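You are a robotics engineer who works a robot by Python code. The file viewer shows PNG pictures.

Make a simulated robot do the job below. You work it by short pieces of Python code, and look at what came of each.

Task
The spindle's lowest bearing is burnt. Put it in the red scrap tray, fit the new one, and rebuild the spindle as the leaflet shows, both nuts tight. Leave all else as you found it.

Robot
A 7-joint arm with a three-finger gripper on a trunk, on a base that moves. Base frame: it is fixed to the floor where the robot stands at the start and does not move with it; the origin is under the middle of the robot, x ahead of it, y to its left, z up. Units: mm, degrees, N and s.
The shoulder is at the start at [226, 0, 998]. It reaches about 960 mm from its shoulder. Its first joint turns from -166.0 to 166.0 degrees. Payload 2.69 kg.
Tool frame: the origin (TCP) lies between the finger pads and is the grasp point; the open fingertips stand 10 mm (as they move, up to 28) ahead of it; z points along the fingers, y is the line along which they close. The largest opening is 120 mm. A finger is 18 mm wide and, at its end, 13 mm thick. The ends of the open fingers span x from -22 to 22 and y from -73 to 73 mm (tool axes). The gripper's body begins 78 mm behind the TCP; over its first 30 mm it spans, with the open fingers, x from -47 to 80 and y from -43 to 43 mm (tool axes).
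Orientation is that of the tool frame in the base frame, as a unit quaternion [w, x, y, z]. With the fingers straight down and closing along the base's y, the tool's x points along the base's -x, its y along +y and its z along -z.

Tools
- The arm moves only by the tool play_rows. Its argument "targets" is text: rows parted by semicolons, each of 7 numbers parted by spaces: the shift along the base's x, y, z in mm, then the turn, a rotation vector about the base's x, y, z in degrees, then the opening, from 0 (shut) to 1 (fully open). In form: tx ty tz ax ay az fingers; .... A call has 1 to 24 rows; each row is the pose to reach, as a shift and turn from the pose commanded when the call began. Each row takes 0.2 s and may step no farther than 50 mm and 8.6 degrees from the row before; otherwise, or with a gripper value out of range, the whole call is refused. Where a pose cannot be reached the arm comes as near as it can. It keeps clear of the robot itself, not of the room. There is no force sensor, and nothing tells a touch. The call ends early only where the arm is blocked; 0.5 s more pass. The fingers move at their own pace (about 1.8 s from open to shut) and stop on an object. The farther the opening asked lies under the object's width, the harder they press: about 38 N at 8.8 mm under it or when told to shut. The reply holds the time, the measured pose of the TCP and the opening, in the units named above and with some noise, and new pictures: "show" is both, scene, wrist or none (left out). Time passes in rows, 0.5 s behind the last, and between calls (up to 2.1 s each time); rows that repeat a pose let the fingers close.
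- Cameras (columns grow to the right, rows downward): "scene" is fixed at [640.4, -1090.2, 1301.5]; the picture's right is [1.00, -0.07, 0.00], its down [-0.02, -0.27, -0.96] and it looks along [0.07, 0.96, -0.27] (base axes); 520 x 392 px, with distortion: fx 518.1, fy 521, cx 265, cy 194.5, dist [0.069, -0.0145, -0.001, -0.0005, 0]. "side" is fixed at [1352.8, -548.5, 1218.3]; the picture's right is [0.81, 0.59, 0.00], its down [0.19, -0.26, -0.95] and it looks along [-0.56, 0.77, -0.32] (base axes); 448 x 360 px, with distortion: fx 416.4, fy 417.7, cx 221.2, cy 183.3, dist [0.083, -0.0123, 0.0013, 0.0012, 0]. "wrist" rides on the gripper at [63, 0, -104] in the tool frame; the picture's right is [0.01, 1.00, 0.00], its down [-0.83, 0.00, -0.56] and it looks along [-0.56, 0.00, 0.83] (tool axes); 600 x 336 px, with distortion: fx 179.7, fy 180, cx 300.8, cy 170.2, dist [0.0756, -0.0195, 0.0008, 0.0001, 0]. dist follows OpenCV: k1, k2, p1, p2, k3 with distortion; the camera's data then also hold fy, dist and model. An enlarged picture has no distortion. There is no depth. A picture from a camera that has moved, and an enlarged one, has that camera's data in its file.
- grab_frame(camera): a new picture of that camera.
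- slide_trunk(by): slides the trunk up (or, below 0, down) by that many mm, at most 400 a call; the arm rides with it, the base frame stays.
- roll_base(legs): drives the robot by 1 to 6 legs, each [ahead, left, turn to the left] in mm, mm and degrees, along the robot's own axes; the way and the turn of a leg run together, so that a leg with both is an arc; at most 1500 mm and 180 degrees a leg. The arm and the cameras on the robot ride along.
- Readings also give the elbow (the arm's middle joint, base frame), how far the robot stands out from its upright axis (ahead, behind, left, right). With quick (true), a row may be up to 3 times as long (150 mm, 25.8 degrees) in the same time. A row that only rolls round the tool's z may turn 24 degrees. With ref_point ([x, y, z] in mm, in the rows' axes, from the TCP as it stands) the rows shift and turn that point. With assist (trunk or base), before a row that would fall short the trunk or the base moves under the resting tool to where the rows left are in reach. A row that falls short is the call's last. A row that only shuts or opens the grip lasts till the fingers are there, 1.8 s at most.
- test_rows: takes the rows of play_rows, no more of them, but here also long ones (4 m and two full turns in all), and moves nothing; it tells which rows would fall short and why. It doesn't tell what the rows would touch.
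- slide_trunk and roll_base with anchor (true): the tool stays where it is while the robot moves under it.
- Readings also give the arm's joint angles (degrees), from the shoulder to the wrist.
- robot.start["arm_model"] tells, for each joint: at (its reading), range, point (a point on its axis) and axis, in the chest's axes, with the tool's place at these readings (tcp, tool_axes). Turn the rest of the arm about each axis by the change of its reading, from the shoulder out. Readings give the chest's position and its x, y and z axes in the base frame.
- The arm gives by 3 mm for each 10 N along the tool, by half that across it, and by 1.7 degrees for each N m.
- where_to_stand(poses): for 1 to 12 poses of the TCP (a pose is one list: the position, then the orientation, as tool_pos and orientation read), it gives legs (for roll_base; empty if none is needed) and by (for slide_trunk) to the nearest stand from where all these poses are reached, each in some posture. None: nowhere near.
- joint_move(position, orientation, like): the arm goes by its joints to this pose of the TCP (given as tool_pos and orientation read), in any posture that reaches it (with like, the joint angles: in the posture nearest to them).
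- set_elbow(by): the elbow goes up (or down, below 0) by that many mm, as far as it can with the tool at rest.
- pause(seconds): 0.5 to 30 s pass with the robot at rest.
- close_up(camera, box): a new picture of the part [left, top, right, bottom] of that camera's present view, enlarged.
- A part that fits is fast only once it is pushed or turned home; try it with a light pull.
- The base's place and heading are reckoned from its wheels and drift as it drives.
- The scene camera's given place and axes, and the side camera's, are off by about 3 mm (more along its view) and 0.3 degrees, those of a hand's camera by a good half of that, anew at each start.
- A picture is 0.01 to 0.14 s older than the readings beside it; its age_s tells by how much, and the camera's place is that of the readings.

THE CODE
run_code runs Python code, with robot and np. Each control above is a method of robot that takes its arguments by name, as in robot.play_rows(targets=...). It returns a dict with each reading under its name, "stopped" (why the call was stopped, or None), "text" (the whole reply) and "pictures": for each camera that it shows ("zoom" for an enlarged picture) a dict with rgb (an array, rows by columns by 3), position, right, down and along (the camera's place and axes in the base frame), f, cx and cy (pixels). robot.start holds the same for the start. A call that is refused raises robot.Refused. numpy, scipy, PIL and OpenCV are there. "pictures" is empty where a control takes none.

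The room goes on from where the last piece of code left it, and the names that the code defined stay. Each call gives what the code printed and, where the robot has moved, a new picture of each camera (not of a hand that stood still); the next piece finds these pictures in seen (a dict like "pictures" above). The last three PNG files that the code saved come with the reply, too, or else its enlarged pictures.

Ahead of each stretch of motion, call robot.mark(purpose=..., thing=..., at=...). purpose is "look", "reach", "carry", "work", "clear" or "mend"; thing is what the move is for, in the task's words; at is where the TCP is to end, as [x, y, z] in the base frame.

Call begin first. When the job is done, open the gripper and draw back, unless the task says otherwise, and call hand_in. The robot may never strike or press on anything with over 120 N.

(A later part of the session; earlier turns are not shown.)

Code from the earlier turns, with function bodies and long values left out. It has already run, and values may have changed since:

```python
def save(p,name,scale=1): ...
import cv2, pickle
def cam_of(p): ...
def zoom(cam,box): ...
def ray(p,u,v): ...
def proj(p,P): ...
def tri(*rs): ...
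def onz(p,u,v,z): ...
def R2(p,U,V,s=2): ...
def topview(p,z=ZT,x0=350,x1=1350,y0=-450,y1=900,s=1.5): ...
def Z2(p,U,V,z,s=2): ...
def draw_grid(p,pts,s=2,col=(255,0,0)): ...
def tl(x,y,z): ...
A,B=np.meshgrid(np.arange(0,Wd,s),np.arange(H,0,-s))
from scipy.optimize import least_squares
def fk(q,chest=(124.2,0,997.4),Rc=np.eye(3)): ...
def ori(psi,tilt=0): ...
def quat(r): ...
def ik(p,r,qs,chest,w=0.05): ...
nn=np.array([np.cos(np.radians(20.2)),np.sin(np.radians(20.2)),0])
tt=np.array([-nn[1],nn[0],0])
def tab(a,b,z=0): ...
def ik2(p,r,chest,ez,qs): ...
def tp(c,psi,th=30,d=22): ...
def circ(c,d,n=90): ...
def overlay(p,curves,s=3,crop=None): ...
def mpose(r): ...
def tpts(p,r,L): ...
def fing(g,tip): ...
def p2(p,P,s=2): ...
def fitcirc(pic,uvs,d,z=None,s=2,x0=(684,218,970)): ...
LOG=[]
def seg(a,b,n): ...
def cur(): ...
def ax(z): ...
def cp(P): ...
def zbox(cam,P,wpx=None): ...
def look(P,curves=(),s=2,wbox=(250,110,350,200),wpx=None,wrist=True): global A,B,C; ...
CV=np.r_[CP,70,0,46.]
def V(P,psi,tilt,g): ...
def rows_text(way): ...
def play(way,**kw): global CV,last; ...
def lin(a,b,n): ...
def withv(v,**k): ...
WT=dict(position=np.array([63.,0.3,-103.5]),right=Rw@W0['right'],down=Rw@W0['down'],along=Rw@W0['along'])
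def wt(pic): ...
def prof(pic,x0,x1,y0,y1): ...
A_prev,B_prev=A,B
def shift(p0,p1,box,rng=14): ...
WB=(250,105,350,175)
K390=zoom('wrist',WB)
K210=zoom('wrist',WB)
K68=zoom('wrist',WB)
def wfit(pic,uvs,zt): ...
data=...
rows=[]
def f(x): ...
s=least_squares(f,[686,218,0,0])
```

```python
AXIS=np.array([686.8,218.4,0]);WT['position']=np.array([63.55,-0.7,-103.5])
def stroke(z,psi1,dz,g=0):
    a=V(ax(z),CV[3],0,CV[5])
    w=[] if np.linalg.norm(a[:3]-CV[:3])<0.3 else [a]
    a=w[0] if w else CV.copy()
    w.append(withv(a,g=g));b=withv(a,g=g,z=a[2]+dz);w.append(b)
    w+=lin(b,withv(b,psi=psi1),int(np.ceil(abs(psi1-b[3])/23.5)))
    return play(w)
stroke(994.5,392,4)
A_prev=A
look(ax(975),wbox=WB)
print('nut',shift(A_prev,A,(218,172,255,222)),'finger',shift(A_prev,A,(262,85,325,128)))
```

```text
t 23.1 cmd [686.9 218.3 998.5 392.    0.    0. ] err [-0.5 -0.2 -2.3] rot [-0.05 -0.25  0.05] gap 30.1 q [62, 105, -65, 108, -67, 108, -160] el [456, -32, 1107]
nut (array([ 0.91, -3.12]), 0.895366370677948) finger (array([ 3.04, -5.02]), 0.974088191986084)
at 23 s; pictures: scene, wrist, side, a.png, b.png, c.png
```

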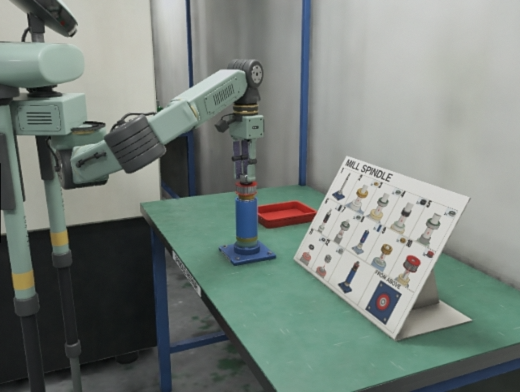

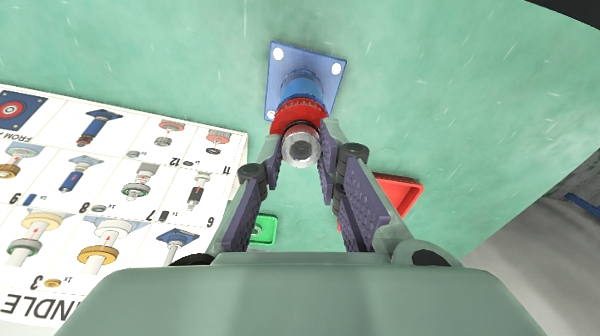

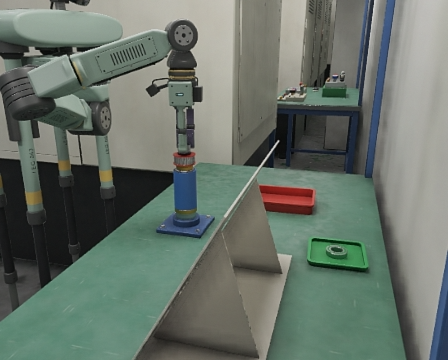

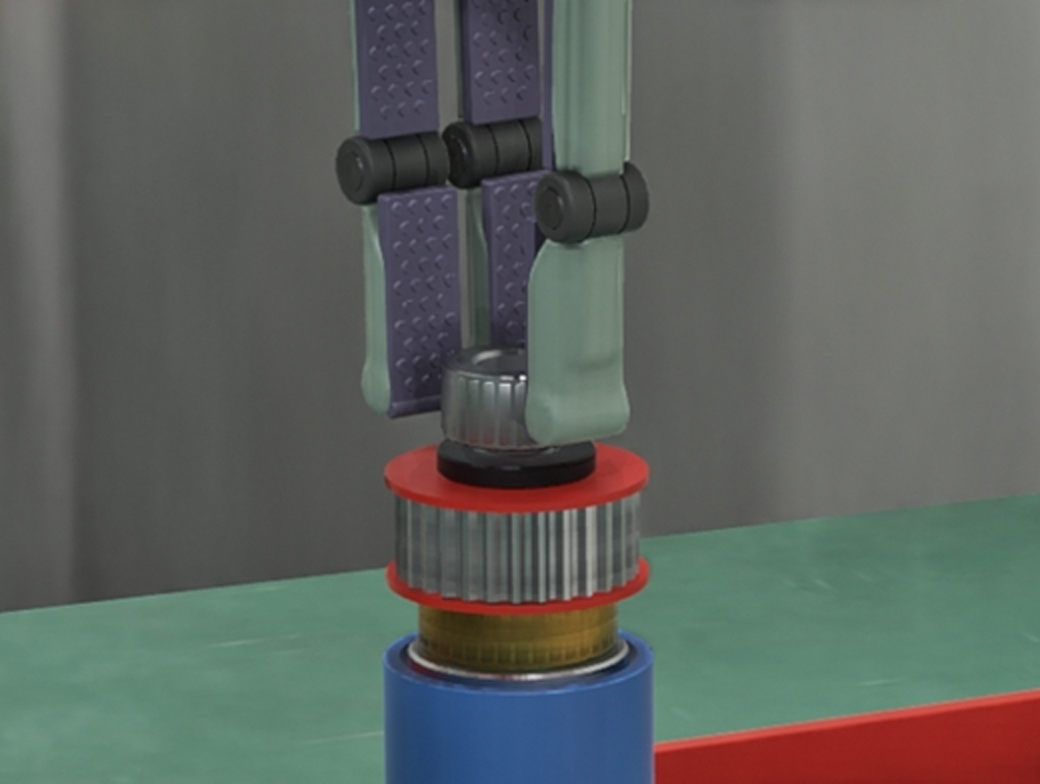

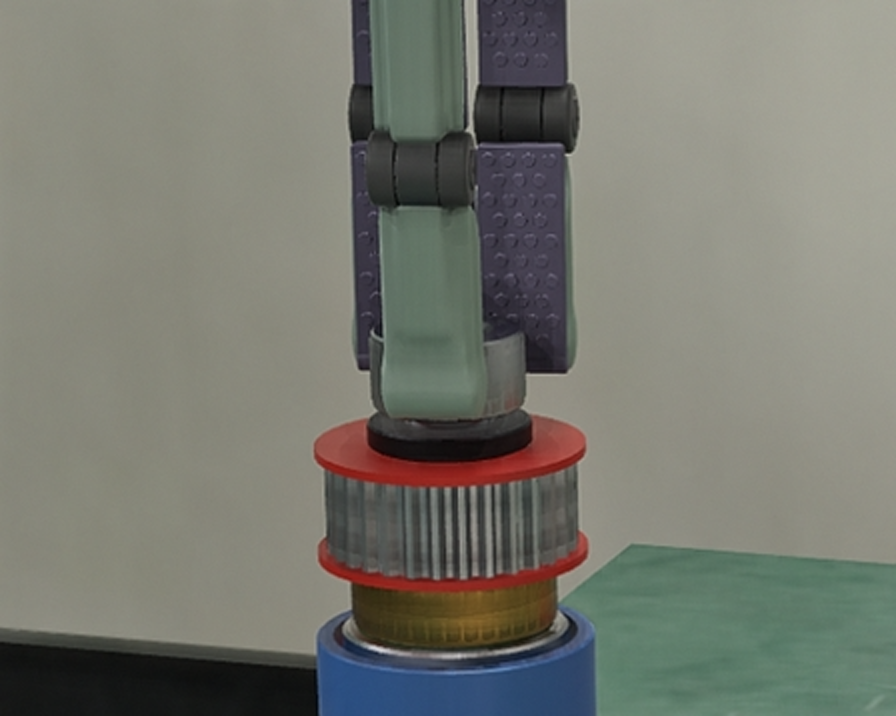

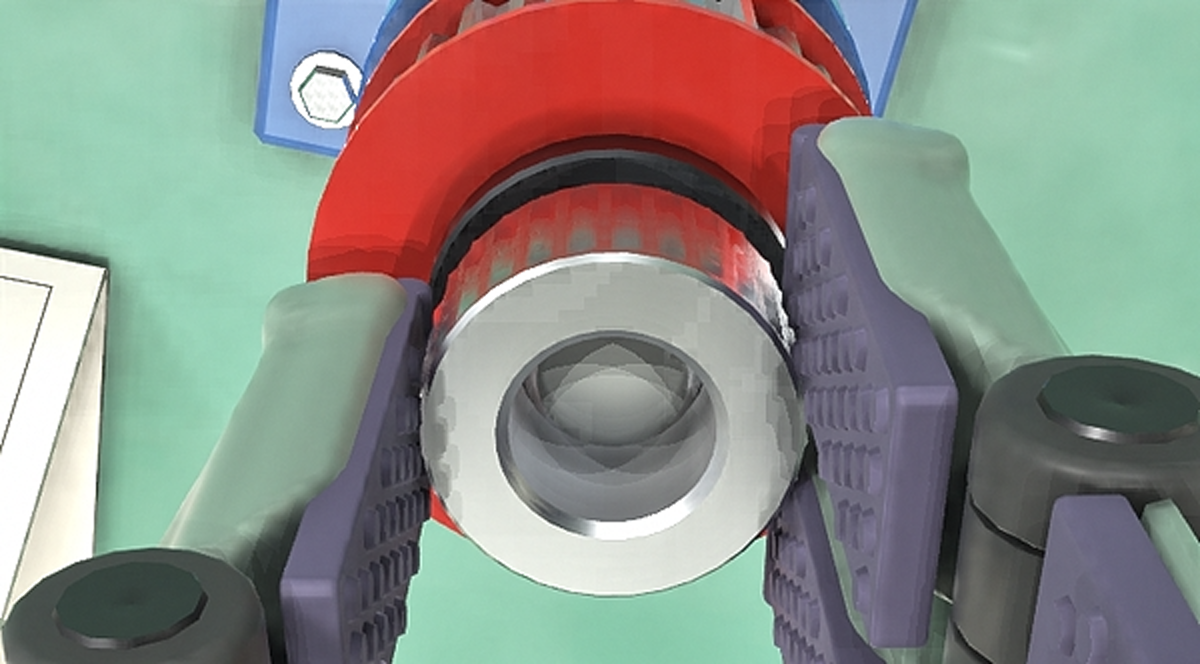

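```python
def rewind(z,psi0,g):
    a=V(ax(z),CV[3],0,CV[5]);w=[a,withv(a,g=g)]
    w+=lin(w[-1],withv(w[-1],psi=psi0),int(np.ceil(abs(psi0-a[3])/23.5)))
    return play(w)
zn=996.0;nstroke=2
for k in range(2):
    rewind(zn,68,42);z0=last['tool_pos'][2]
    stroke(zn,392,5);nstroke+=1
    rise=last['tool_pos'][2]-z0
    A_prev=A;A=zbox('scene',ax(975));sh=shift(A_prev,A,(218,170,255,215));print('stroke',nstroke,'rise',rise,'nut px',sh)
    if rise>2.8 or sh[0][1]<-5.5: break
    zn+=1.35
look(ax(975),wbox=WB)
```

```text
t 26.9 cmd [686.8 218.4 996.   68.    0.   42. ] err [ 0.8  0.1 -1.4] rot [-0.28 -0.19 -0.17] gap 42.0 q [67, 117, -72, 108, -59, 97, 159] el [421, -20, 1172]
t 31.2 cmd [ 686.8  218.4 1001.   392.     0.     0. ] err [-0.9 -0.2 -2.7] rot [-0.11 -0.03 -0.06] gap 30.3 q [62, 105, -64, 107, -67, 109, -160] el [460, -27, 1107]
stroke 3 rise 3.699999999999932 nut px (array([ 0.79, -3.16]), 0.9384103417396545)
at 31 s; pictures: scene, wrist, side, a.png, b.png, c.png
```

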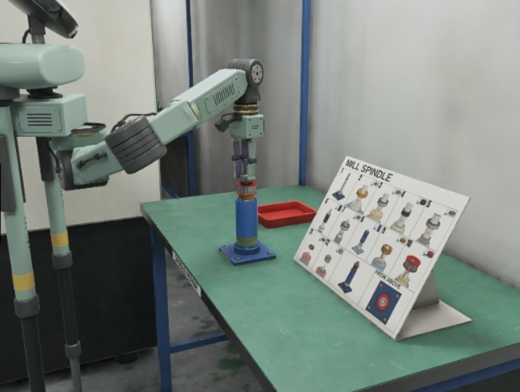

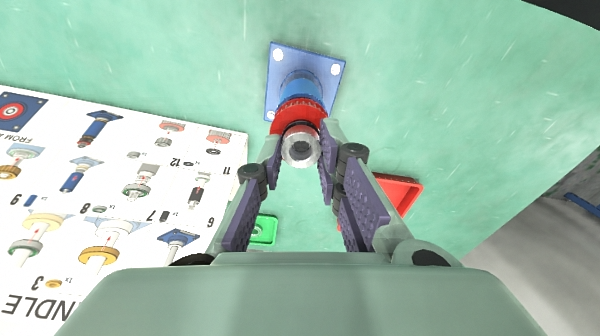

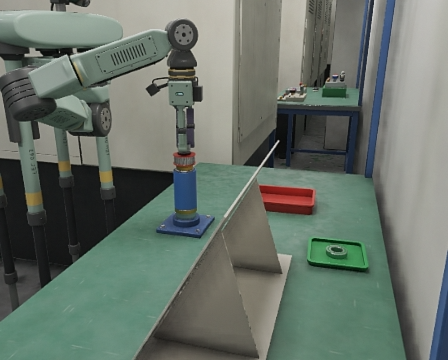

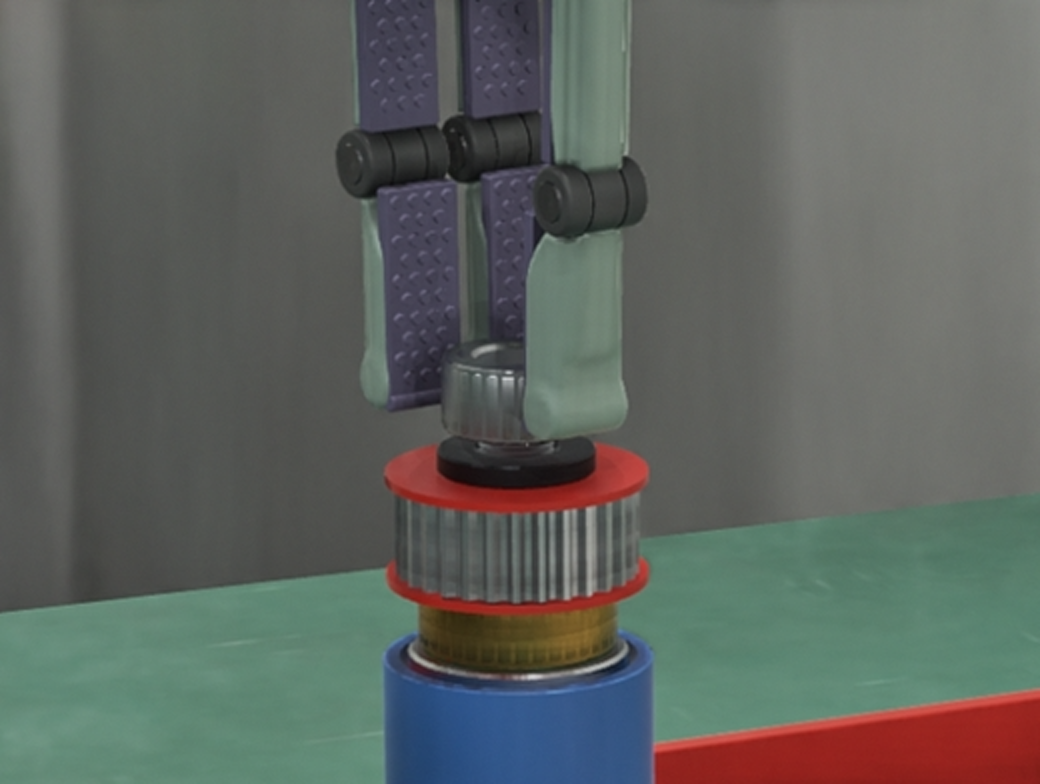

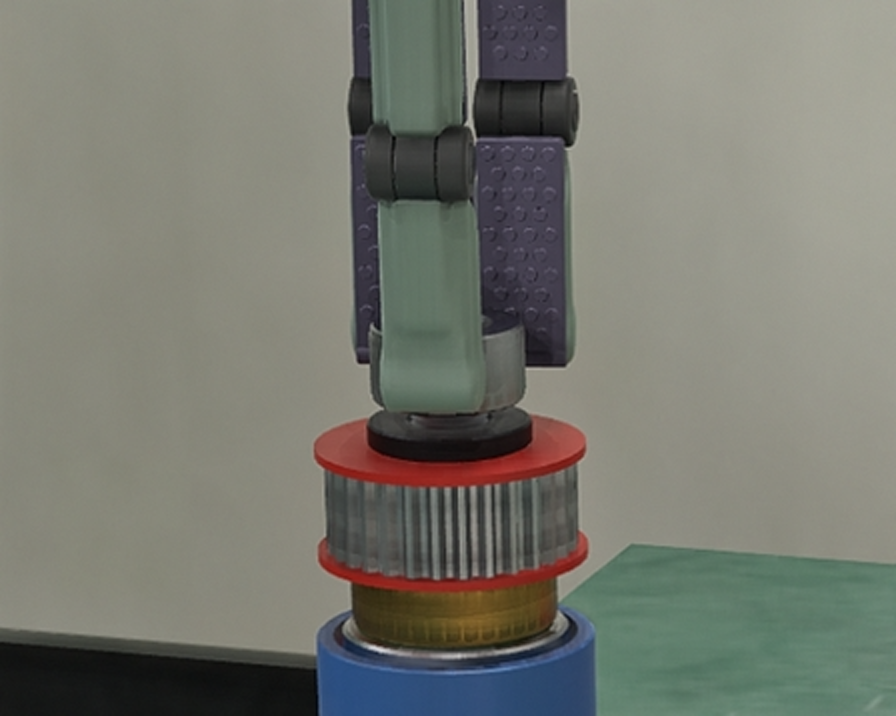

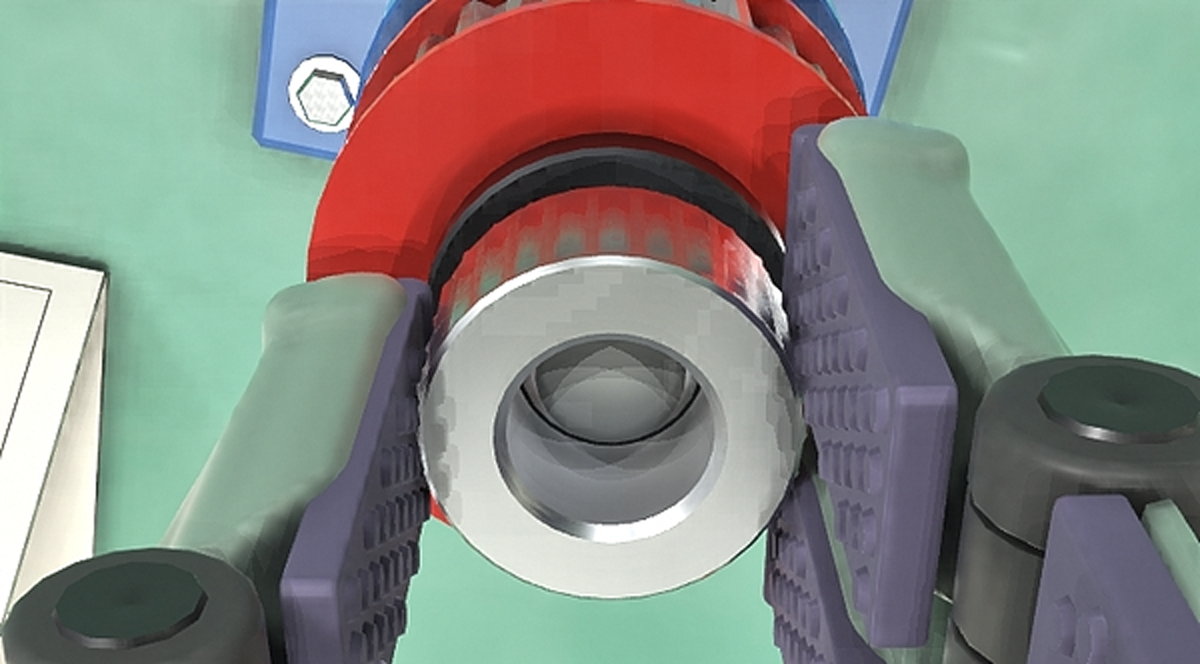

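```python
zn=997.3
for k in range(3):
    rewind(zn,68,42)
    stroke(zn,392,5);nstroke+=1
    A_prev=A;A=zbox('scene',ax(975));y0=168-3*k;sh=shift(A_prev,A,(218,y0,255,y0+45));print('stroke',nstroke,'nut px',sh)
    if abs(sh[0][1]+3.1)>1.2: break
    zn+=1.35
look(ax(975),wbox=WB)
```

```text
t 35.0 cmd [686.8 218.4 997.3  68.    0.   42. ] err [-1.4 -0.2  0.5] rot [ 0.06 -0.09 -0.17] gap 42.0 q [67, 116, -72, 108, -60, 97, 159] el [422, -20, 1172]
t 39.2 cmd [ 686.8  218.4 1002.3  392.     0.     0. ] err [-0.1 -0.9 -3.9] rot [-0.2   0.3   0.16] gap 29.9 q [62, 105, -65, 107, -67, 109, -160] el [456, -28, 1104]
stroke 4 nut px (array([ 0.99, -3.11]), 0.9223387241363525)
t 43.0 cmd [686.8 218.4 998.6  68.    0.   42. ] err [ 0.8  1.1 -0.9] rot [-0.19 -0.13 -0.17] gap 42.2 q [67, 116, -72, 108, -59, 98, 159] el [424, -19, 1170]
t 47.3 cmd [ 686.8  218.4 1003.6  392.     0.     0. ] err [ 0.1  0.9 -0.6] rot [0.22 0.06 0.16] gap 30.2 q [62, 105, -64, 107, -67, 109, -160] el [457, -26, 1107]
stroke 5 nut px (array([ 0.6 , -9.66]), 0.8983375430107117)
at 47 s; pictures: scene, wrist, side, a.png, b.png, c.png
```

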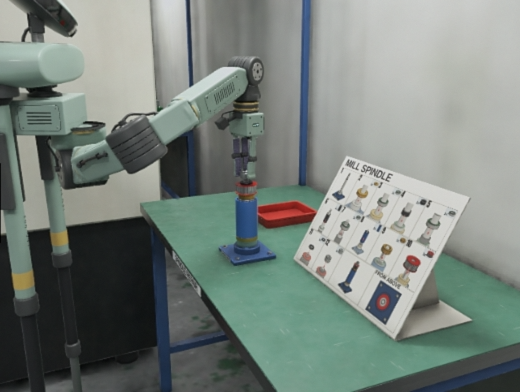

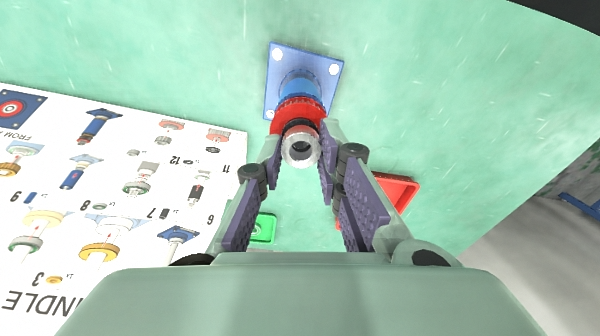

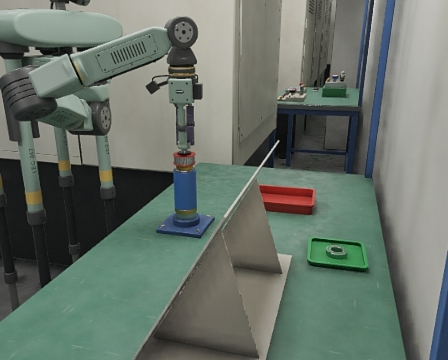

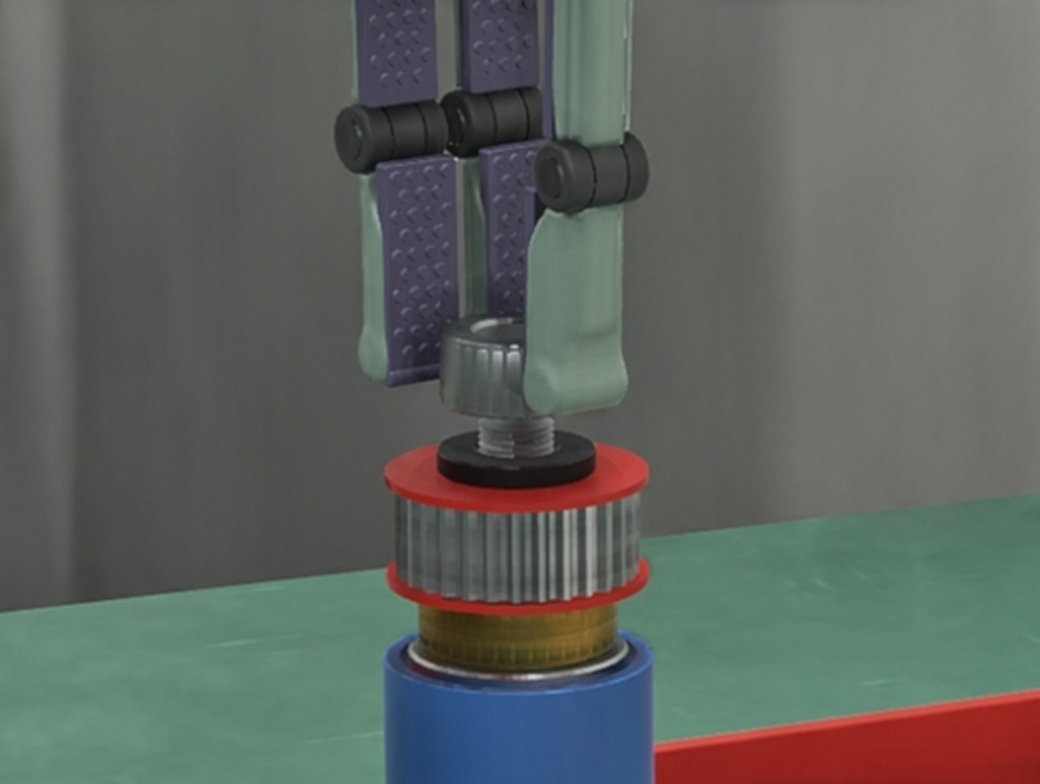

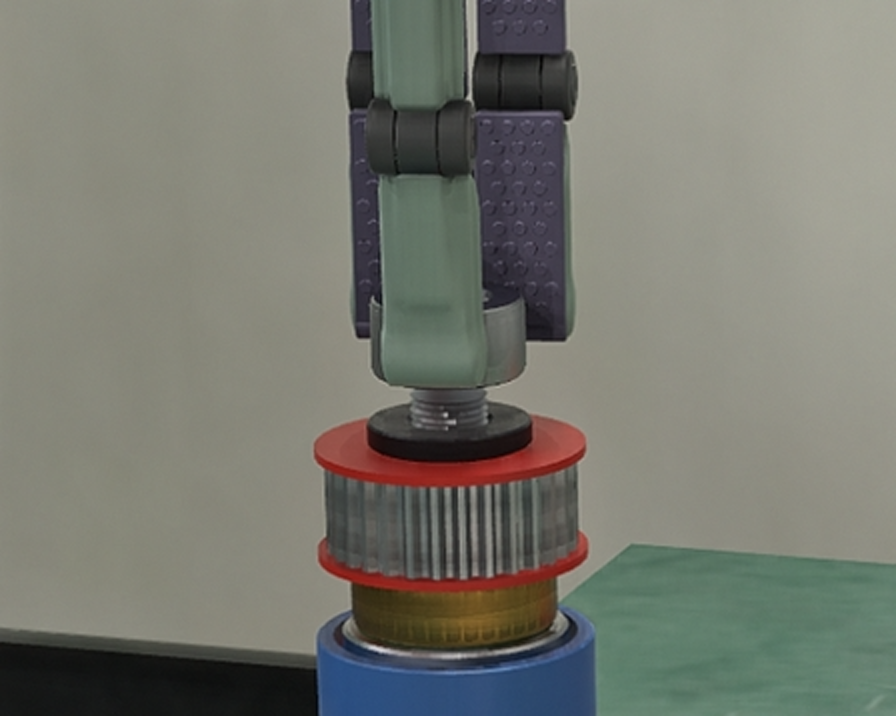

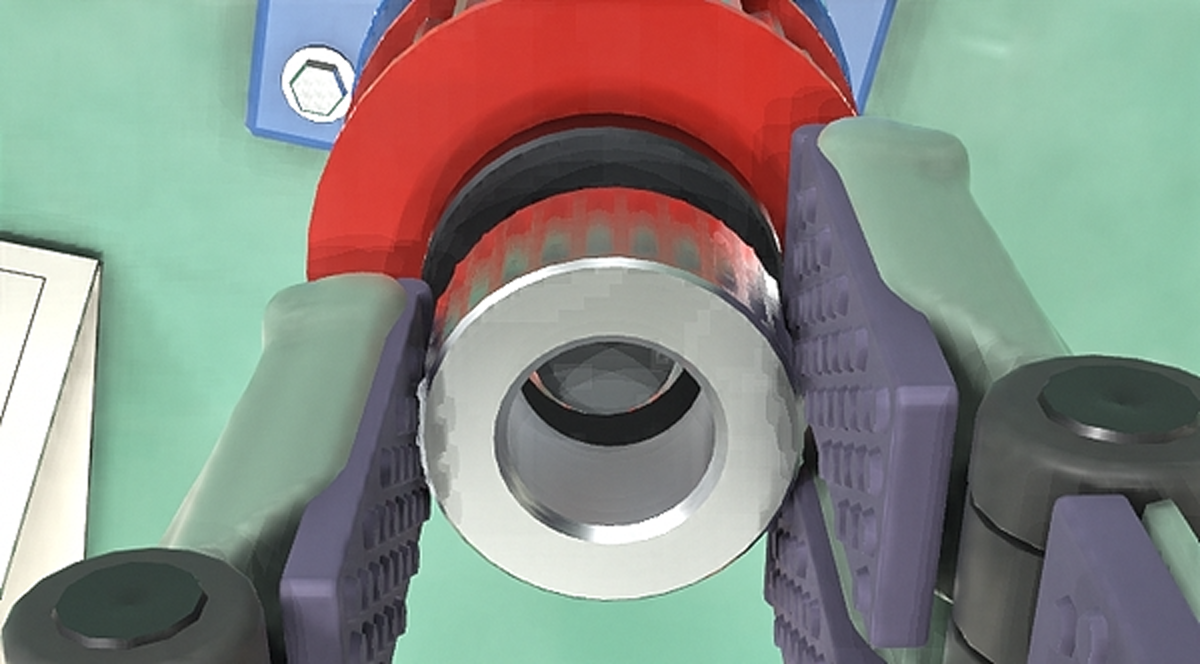

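```python
OFF=np.array([681.7-686.8,214.9-218.4,2.6])
ZTR=763-OFF[2]
def spot(a,b,z=0): return AXIS+(a-180)*nn+b*tt+np.array([0,0,z])
SPOT=dict(nut=(90,-150),pulley=(90,-225),brass=(90,-305),housing=(85,-390),b3=(205,-295),long=(200,-365),b2=(205,-220),short=(205,-145))
def path(pts,vmax=None,blend=None,v0=10,v1=6,acc=14):
    """pts: list of pose vectors after CV; vmax per segment (mm per row); blend radius per inner corner"""
    P=[CV.copy()]+[np.array(p,float) for p in pts];n=len(pts)
    vmax=vmax or [46]*n;blend=blend or [0]*(n-1)
    def ln(a,b): return max(np.linalg.norm(b[:3]-a[:3]),np.hypot(b[3]-a[3],b[4]-a[4])*46/8.0,1e-6)
    D=[P[0]];VM=[vmax[0]]
    for i in range(n):
        a,b=P[i],P[i+1];L=ln(a,b)
        r0=blend[i-1] if i>0 else 0;r1=blend[i] if i<n-1 else 0
        r0=r0[1] if isinstance(r0,tuple) else r0;r1a=r1[0] if isinstance(r1,tuple) else r1
        s0=min(r0/L,.5);s1=1-min(r1a/L,1-s0)
        for t in np.linspace(s0,s1,max(2,int(L*(s1-s0))))[1:]: D.append(a+(b-a)*t);VM.append(vmax[i])
        if i<n-1 and r1a>0:
            c=P[i+2];L2=ln(b,c);r1b=r1[1] if isinstance(r1,tuple) else r1
            e0=a+(b-a)*s1;e1=b+(c-b)*min(r1b/L2,.5)
            for t in np.linspace(0,1,60)[1:]: D.append((1-t)**2*e0+2*t*(1-t)*b+t*t*e1);VM.append(vmax[i]*(1-t)+vmax[i+1]*t)
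    D=np.array(D);ds=np.array([ln(D[i],D[i+1]) for i in range(len(D)-1)]);v=np.array(VM,float)
    v[0]=min(v[0],v0);v[-1]=min(v[-1],v1)
    for i in range(1,len(v)): v[i]=min(v[i],np.sqrt(v[i-1]**2+2*acc*ds[i-1]))
    for i in range(len(v)-2,-1,-1): v[i]=min(v[i],np.sqrt(v[i+1]**2+2*acc*ds[i]))
    T=np.r_[0,np.cumsum(ds/((v[1:]+v[:-1])/2))];N=int(np.ceil(T[-1]))
    tq=np.linspace(0,T[-1],N+1)[1:]
    return list(np.stack([np.interp(tq,T,D[:,j]) for j in range(6)],1))
def test(w): return robot.test_rows(targets=rows_text(w[:24]))['text']
REC={}
REC['nut']=dict(off=32.1,C=C,A=A,B=B,cv=CV.copy())
CV[3]-=360
s=spot(*SPOT['nut']);zl=ZTR+32.1-0.5
w=path([V(ax(1035),32,0,0),V(s+[0,0,1035],-15,0,0),V(s+[0,0,zl+2],-25,0,0)],vmax=[20,46,46],blend=[(18,40),(50,120)])
print(len(w),np.array(w).round(0));print(test(w))
robot.mark(purpose='carry',thing='top nut',at=(s+[0,0,zl]).tolist())
play(w)
look(s+[0,0,ZTR+15],[circ(s+[0,0,ZTR],32,24)],wbox=WB)
```

```text
14 [[ 687.  218. 1019.   32.    0.    0.]
 [ 684.  204. 1034.   28.    0.    0.]
 [ 679.  180. 1035.   21.    0.    0.]
 [ 674.  152. 1035.   14.    0.    0.]
 [ 669.  125. 1035.    6.    0.    0.]
 [ 664.   97. 1035.   -1.    0.    0.]
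 [ 659.   70. 1032.   -9.    0.    0.]
 [ 655.   53.  997.  -15.    0.    0.]
 [ 654.   48.  954.  -18.    0.    0.]
 [ 654.   47.  910.  -20.    0.    0.]
 [ 654.   47.  867.  -22.    0.    0.]
 [ 654.   47.  830.  -23.    0.    0.]
 [ 654.   47.  806.  -25.    0.    0.]
 [ 654.   47.  794.  -25.    0.    0.]]
every row is in reach
t 50.7 cmd [654.1  46.5 794.  -25.    0.    0. ] err [-0.7 -0.4  0.8] rot [-0.09  0.14  0.18] gap 30.2 q [87, 95, -88, 116, -85, 90, -126] el [322, -97, 1027]
at 51 s; pictures: scene, wrist, side, a.png, b.png, c.png
```

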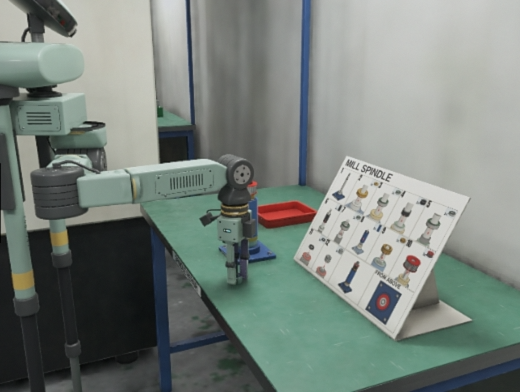

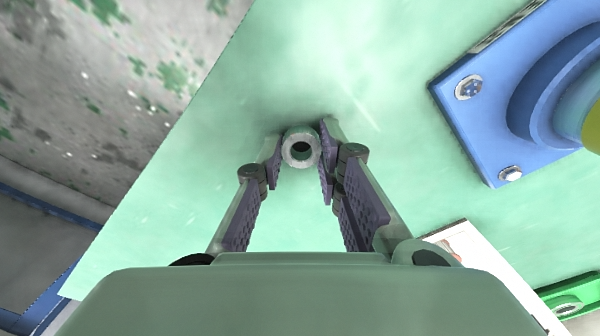

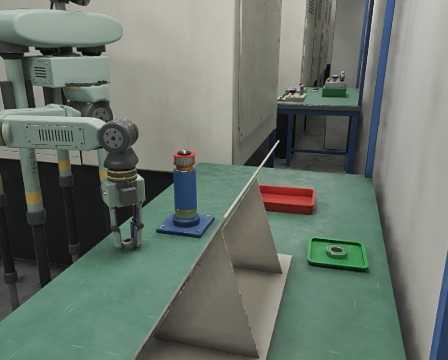

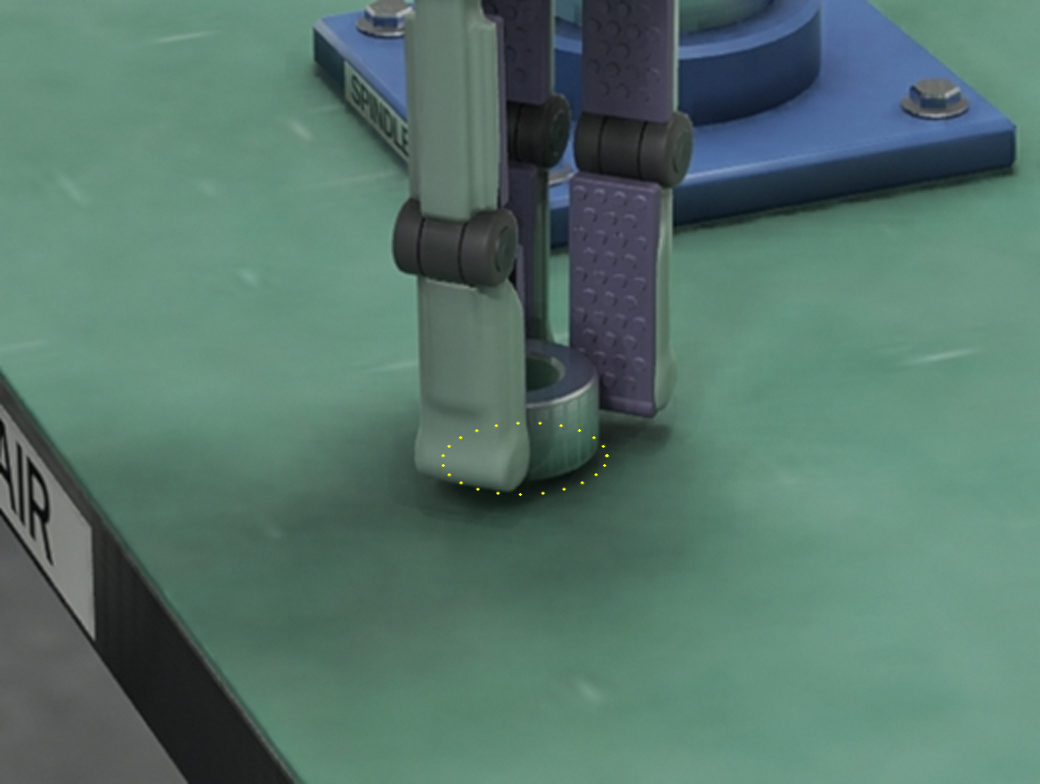

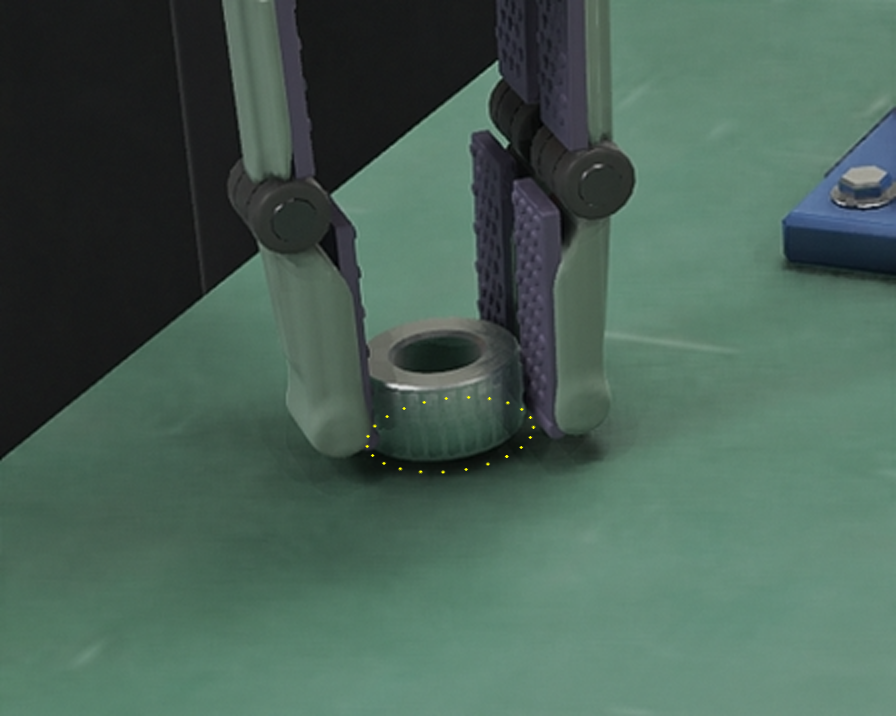

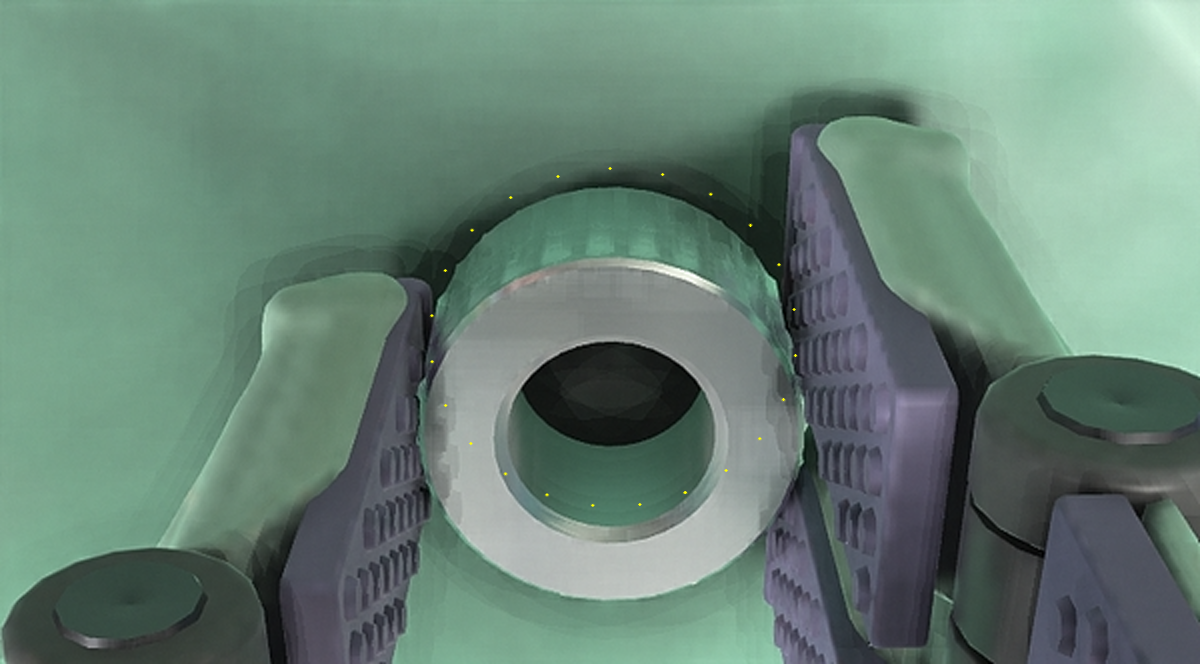

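```python
play([withv(CV,z=791.4),withv(CV,z=791.4),withv(CV,z=791.4,g=46)])
REC['nut']['lay']=CV.copy();REC['nut']['Cl']=zoom('wrist',WB)
a=CV.copy()
robot.mark(purpose='reach',thing='pulley with its washer',at=ax(962).tolist())
w=path([withv(a,z=1025,g=72,psi=-33),V(ax(1025),-40,0,72),V(ax(962),-40,0,72)],vmax=[46,46,25],blend=[(70,60),(50,25)])
print(np.array(w).round(0));print(test(w))
play(w)
p,ro=mpose(last)
look(ax(955),[tpts(CV[:3],ori(CV[3]),fing(74,26))],wbox=(230,95,370,190))
save(REC['nut']['Cl'],'d.png')
```

```text
t 51.7 cmd [654.1  46.5 791.4 -25.    0.   46. ] err [-1.3 -1.2  0.5] rot [-0.09  0.14  0.18] gap 46.1 q [87, 94, -88, 116, -85, 90, -126] el [323, -96, 1027]
[[ 654.   47.  807.  -26.    0.   48.]
 [ 654.   47.  834.  -26.    0.   51.]
 [ 654.   47.  873.  -28.    0.   55.]
 [ 654.   47.  915.  -29.    0.   60.]
 [ 654.   47.  958.  -31.    0.   65.]
 [ 656.   56.  999.  -32.    0.   69.]
 [ 662.   89. 1023.  -35.    0.   72.]
 [ 670.  130. 1025.  -36.    0.   72.]
 [ 678.  172. 1025.  -38.    0.   72.]
 [ 685.  208. 1018.  -40.    0.   72.]
 [ 687.  218.  995.  -40.    0.   72.]
 [ 687.  218.  974.  -40.    0.   72.]
 [ 687.  218.  962.  -40.    0.   72.]]
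every row is in reach
t 54.7 cmd [686.8 218.4 962.  -40.    0.   72. ] err [ 0.7 -1.   0.2] rot [0.08 0.22 0.01] gap 72.0 q [67, 112, -74, 111, -63, 96, -91] el [428, -27, 1148]
at 55 s; pictures: scene, wrist, side, b.png, c.png, d.png
```

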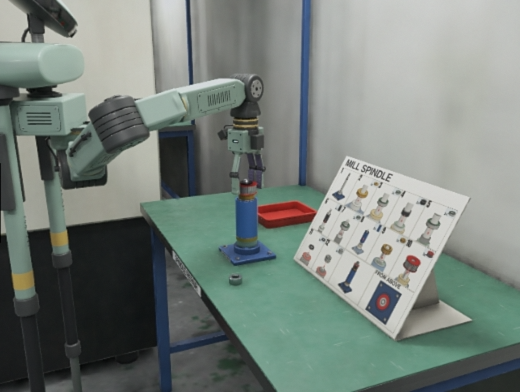

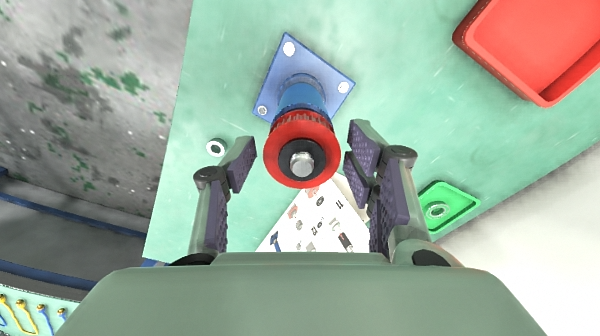

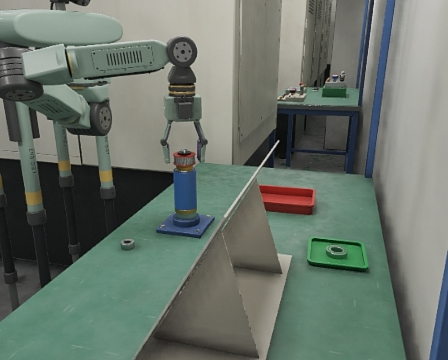

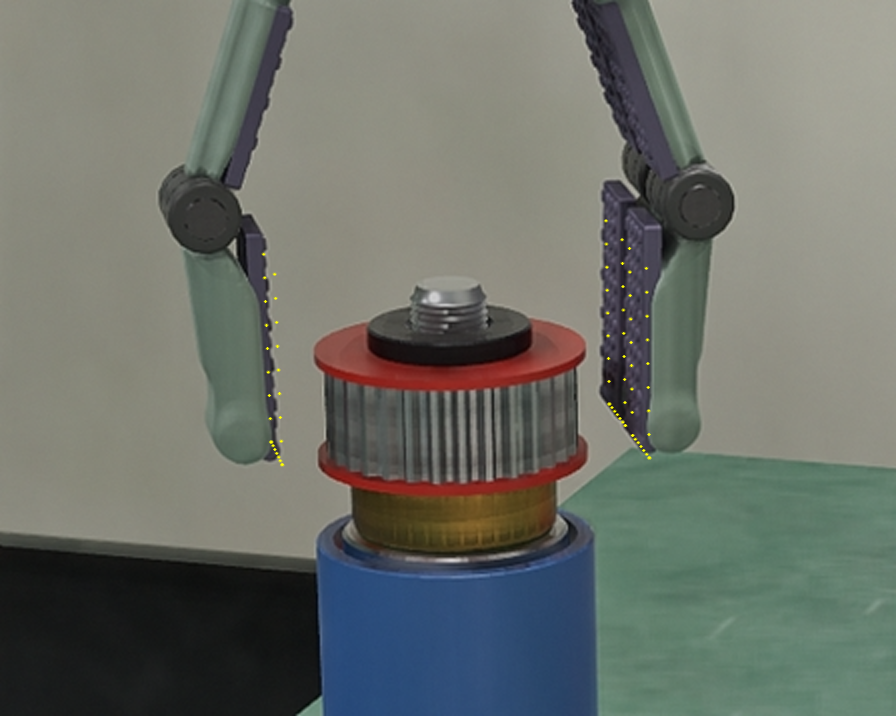

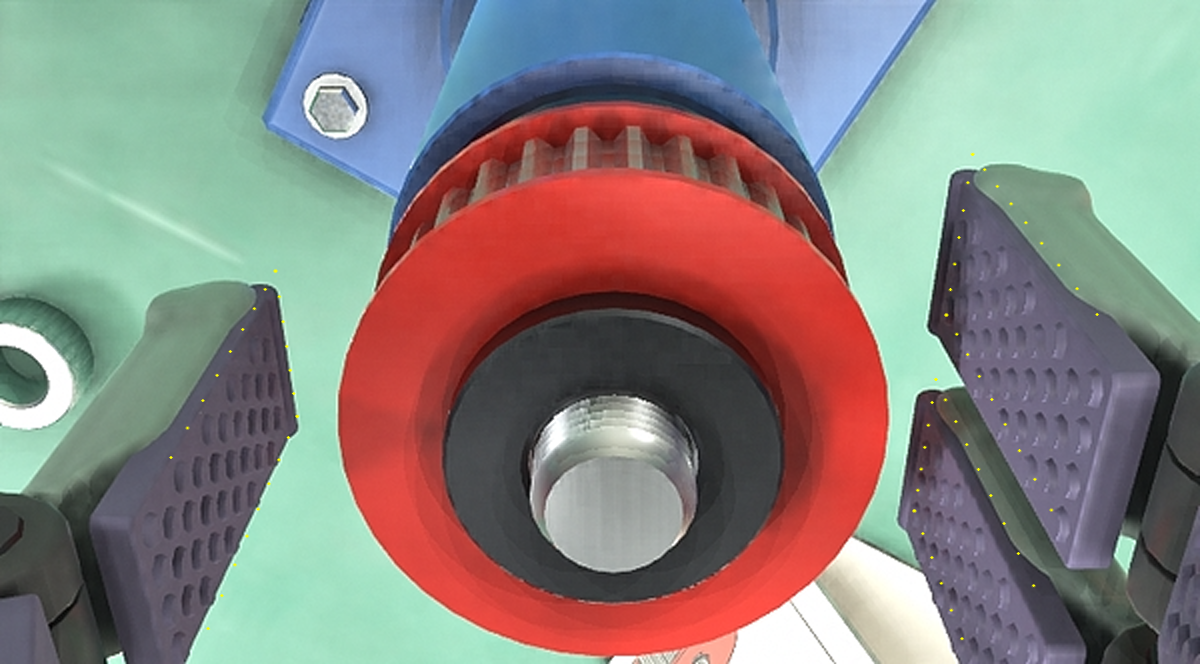

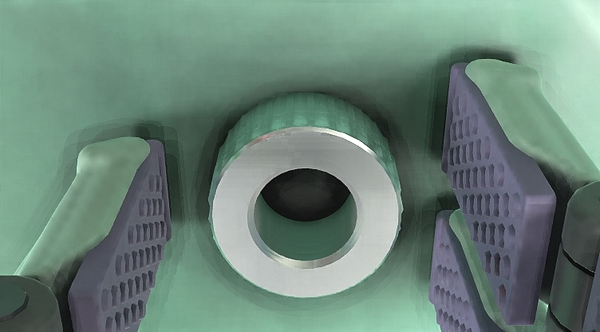

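```python
WB2=(230,95,370,190)
REC['pulley']=dict(C0=C,A0=A,B0=B,grip=CV.copy())
robot.mark(purpose='carry',thing='pulley with its washer',at=ax(1008).tolist())
play([withv(CV,g=0)])
Cg=zoom('wrist',WB2);REC['pulley']['Cg']=Cg
play(path([withv(CV,z=1007)],vmax=[12],v0=4))
look(ax(975),wbox=WB2)
REC['pulley'].update(A=A,B=B,C=C,cv=CV.copy())
```

```text
t 55.9 cmd [686.8 218.4 962.  -40.    0.    0. ] err [ 0.9 -0.7  0.2] rot [0.19 0.18 0.01] gap 55.1 q [67, 112, -74, 111, -63, 96, -91] el [428, -27, 1148]
t 57.3 cmd [ 686.8  218.4 1007.   -40.     0.     0. ] err [-0.3  0.5 -0.2] rot [0.19 0.18 0.01] gap 55.1 q [66, 115, -70, 106, -60, 100, -92] el [426, -18, 1162]
at 57 s; pictures: scene, wrist, side, a.png, b.png, c.png
```

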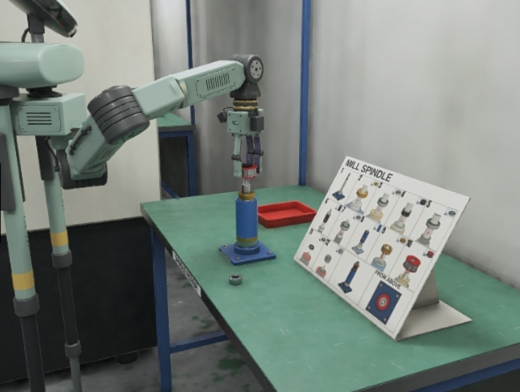

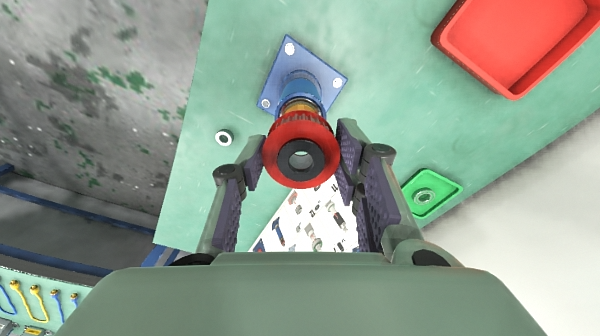

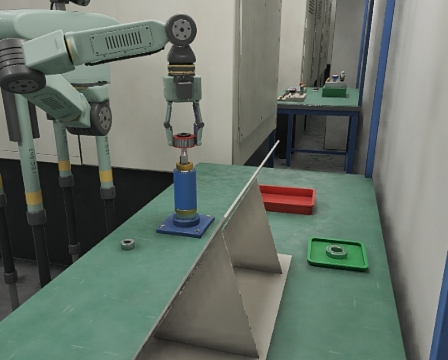

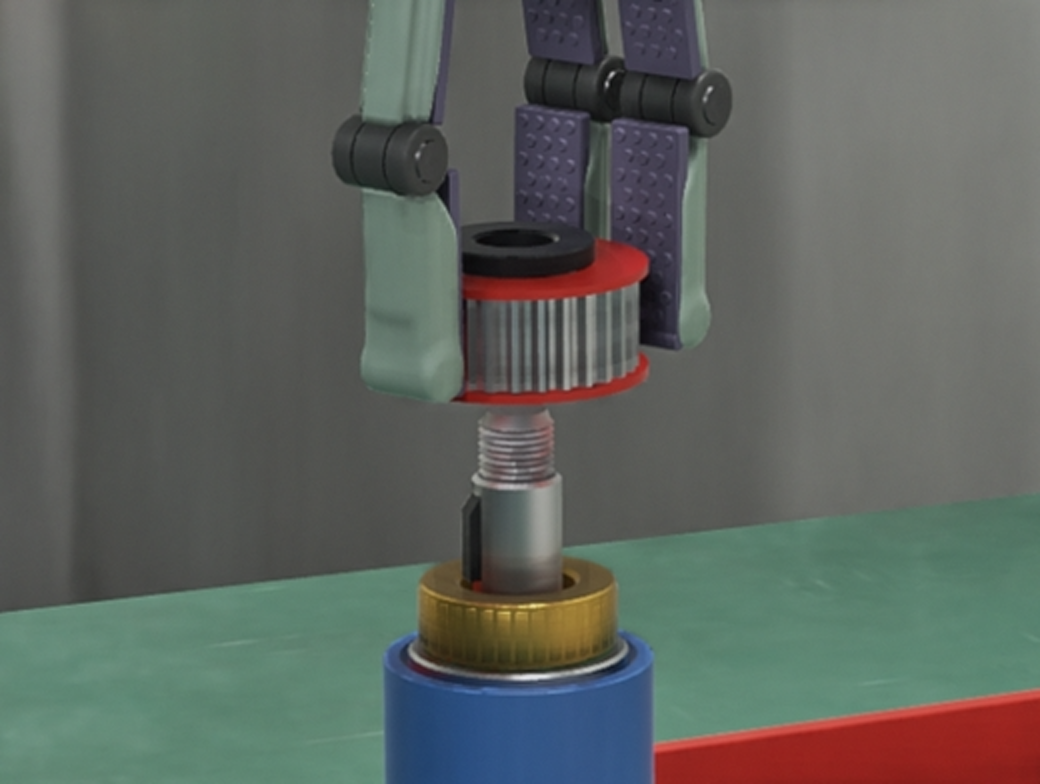

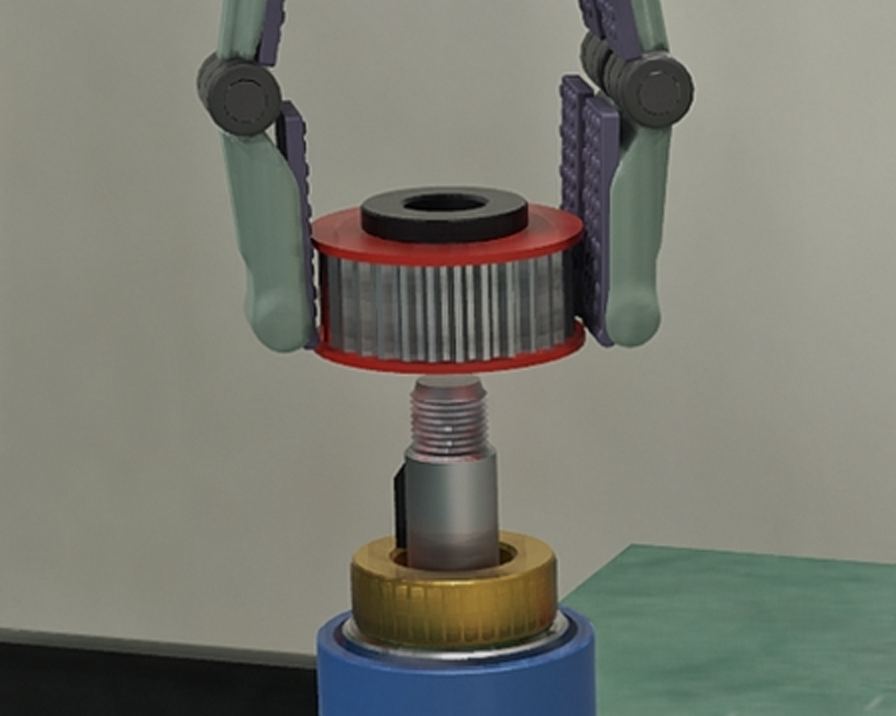

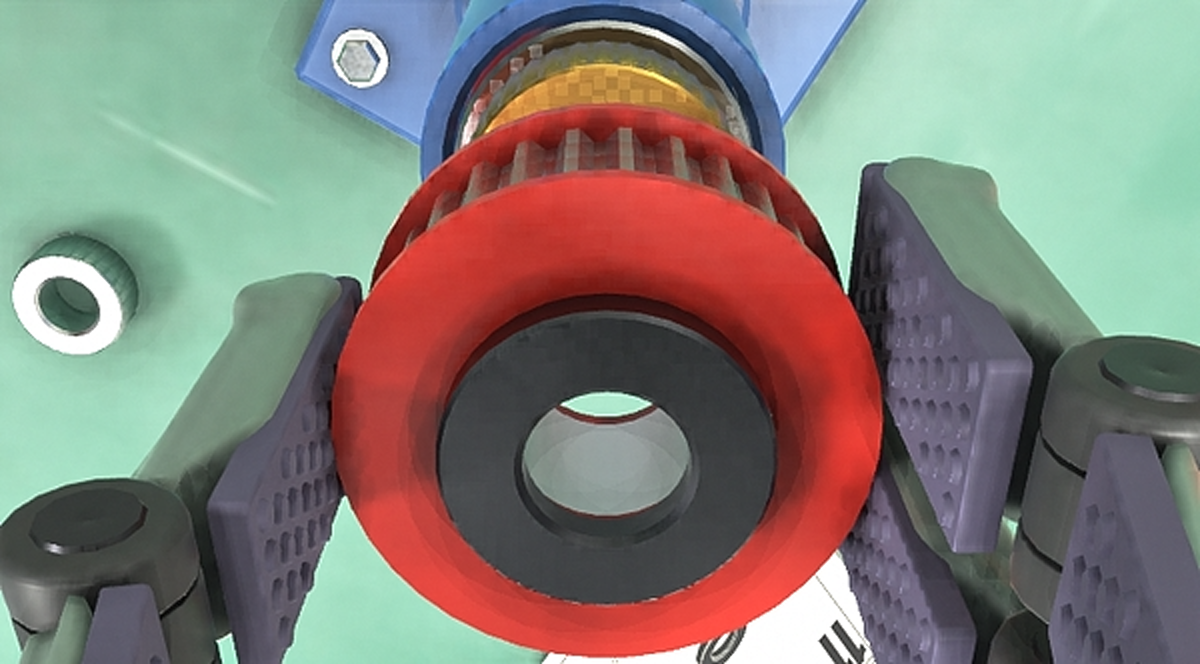

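```python
ZTR=759.7
s=spot(*SPOT['pulley']);zl=ZTR+29.3-0.6
robot.mark(purpose='carry',thing='pulley with its washer',at=(s+[0,0,zl]).tolist())
w=path([V(ax(1028),-40,0,0),V(s+[0,0,1028],-40,0,0),V(s+[0,0,zl],-40,0,0)],vmax=[20,42,42],blend=[(14,40),(70,120)],v1=3,acc=10)
w+=[w[-1]];print(len(w),test(w))
play(w)
REC['pulley']['Cl0']=zoom('wrist',WB2)
play([withv(CV,g=70)])
REC['pulley']['lay']=CV.copy()
look(s+[0,0,ZTR+15],[circ(s+[0,0,ZTR],56,24)],wbox=WB2);REC['pulley']['Cl']=C
```

```text
16 every row is in reach
t 60.7 cmd [680.  -23.8 788.4 -40.    0.    0. ] err [1.9 1.3 1. ] rot [0.08 0.22 0.01] gap 55.1 q [86, 95, -90, 103, -85, 89, -123] el [327, -95, 1031]
t 61.5 cmd [680.  -23.8 788.4 -40.    0.   70. ] err [ 1.   1.7 -0.7] rot [ 0.11 -0.04 -0.13] gap 70.0 q [86, 95, -90, 103, -85, 89, -123] el [328, -93, 1034]
at 62 s; pictures: scene, wrist, side, a.png, b.png, c.png
```

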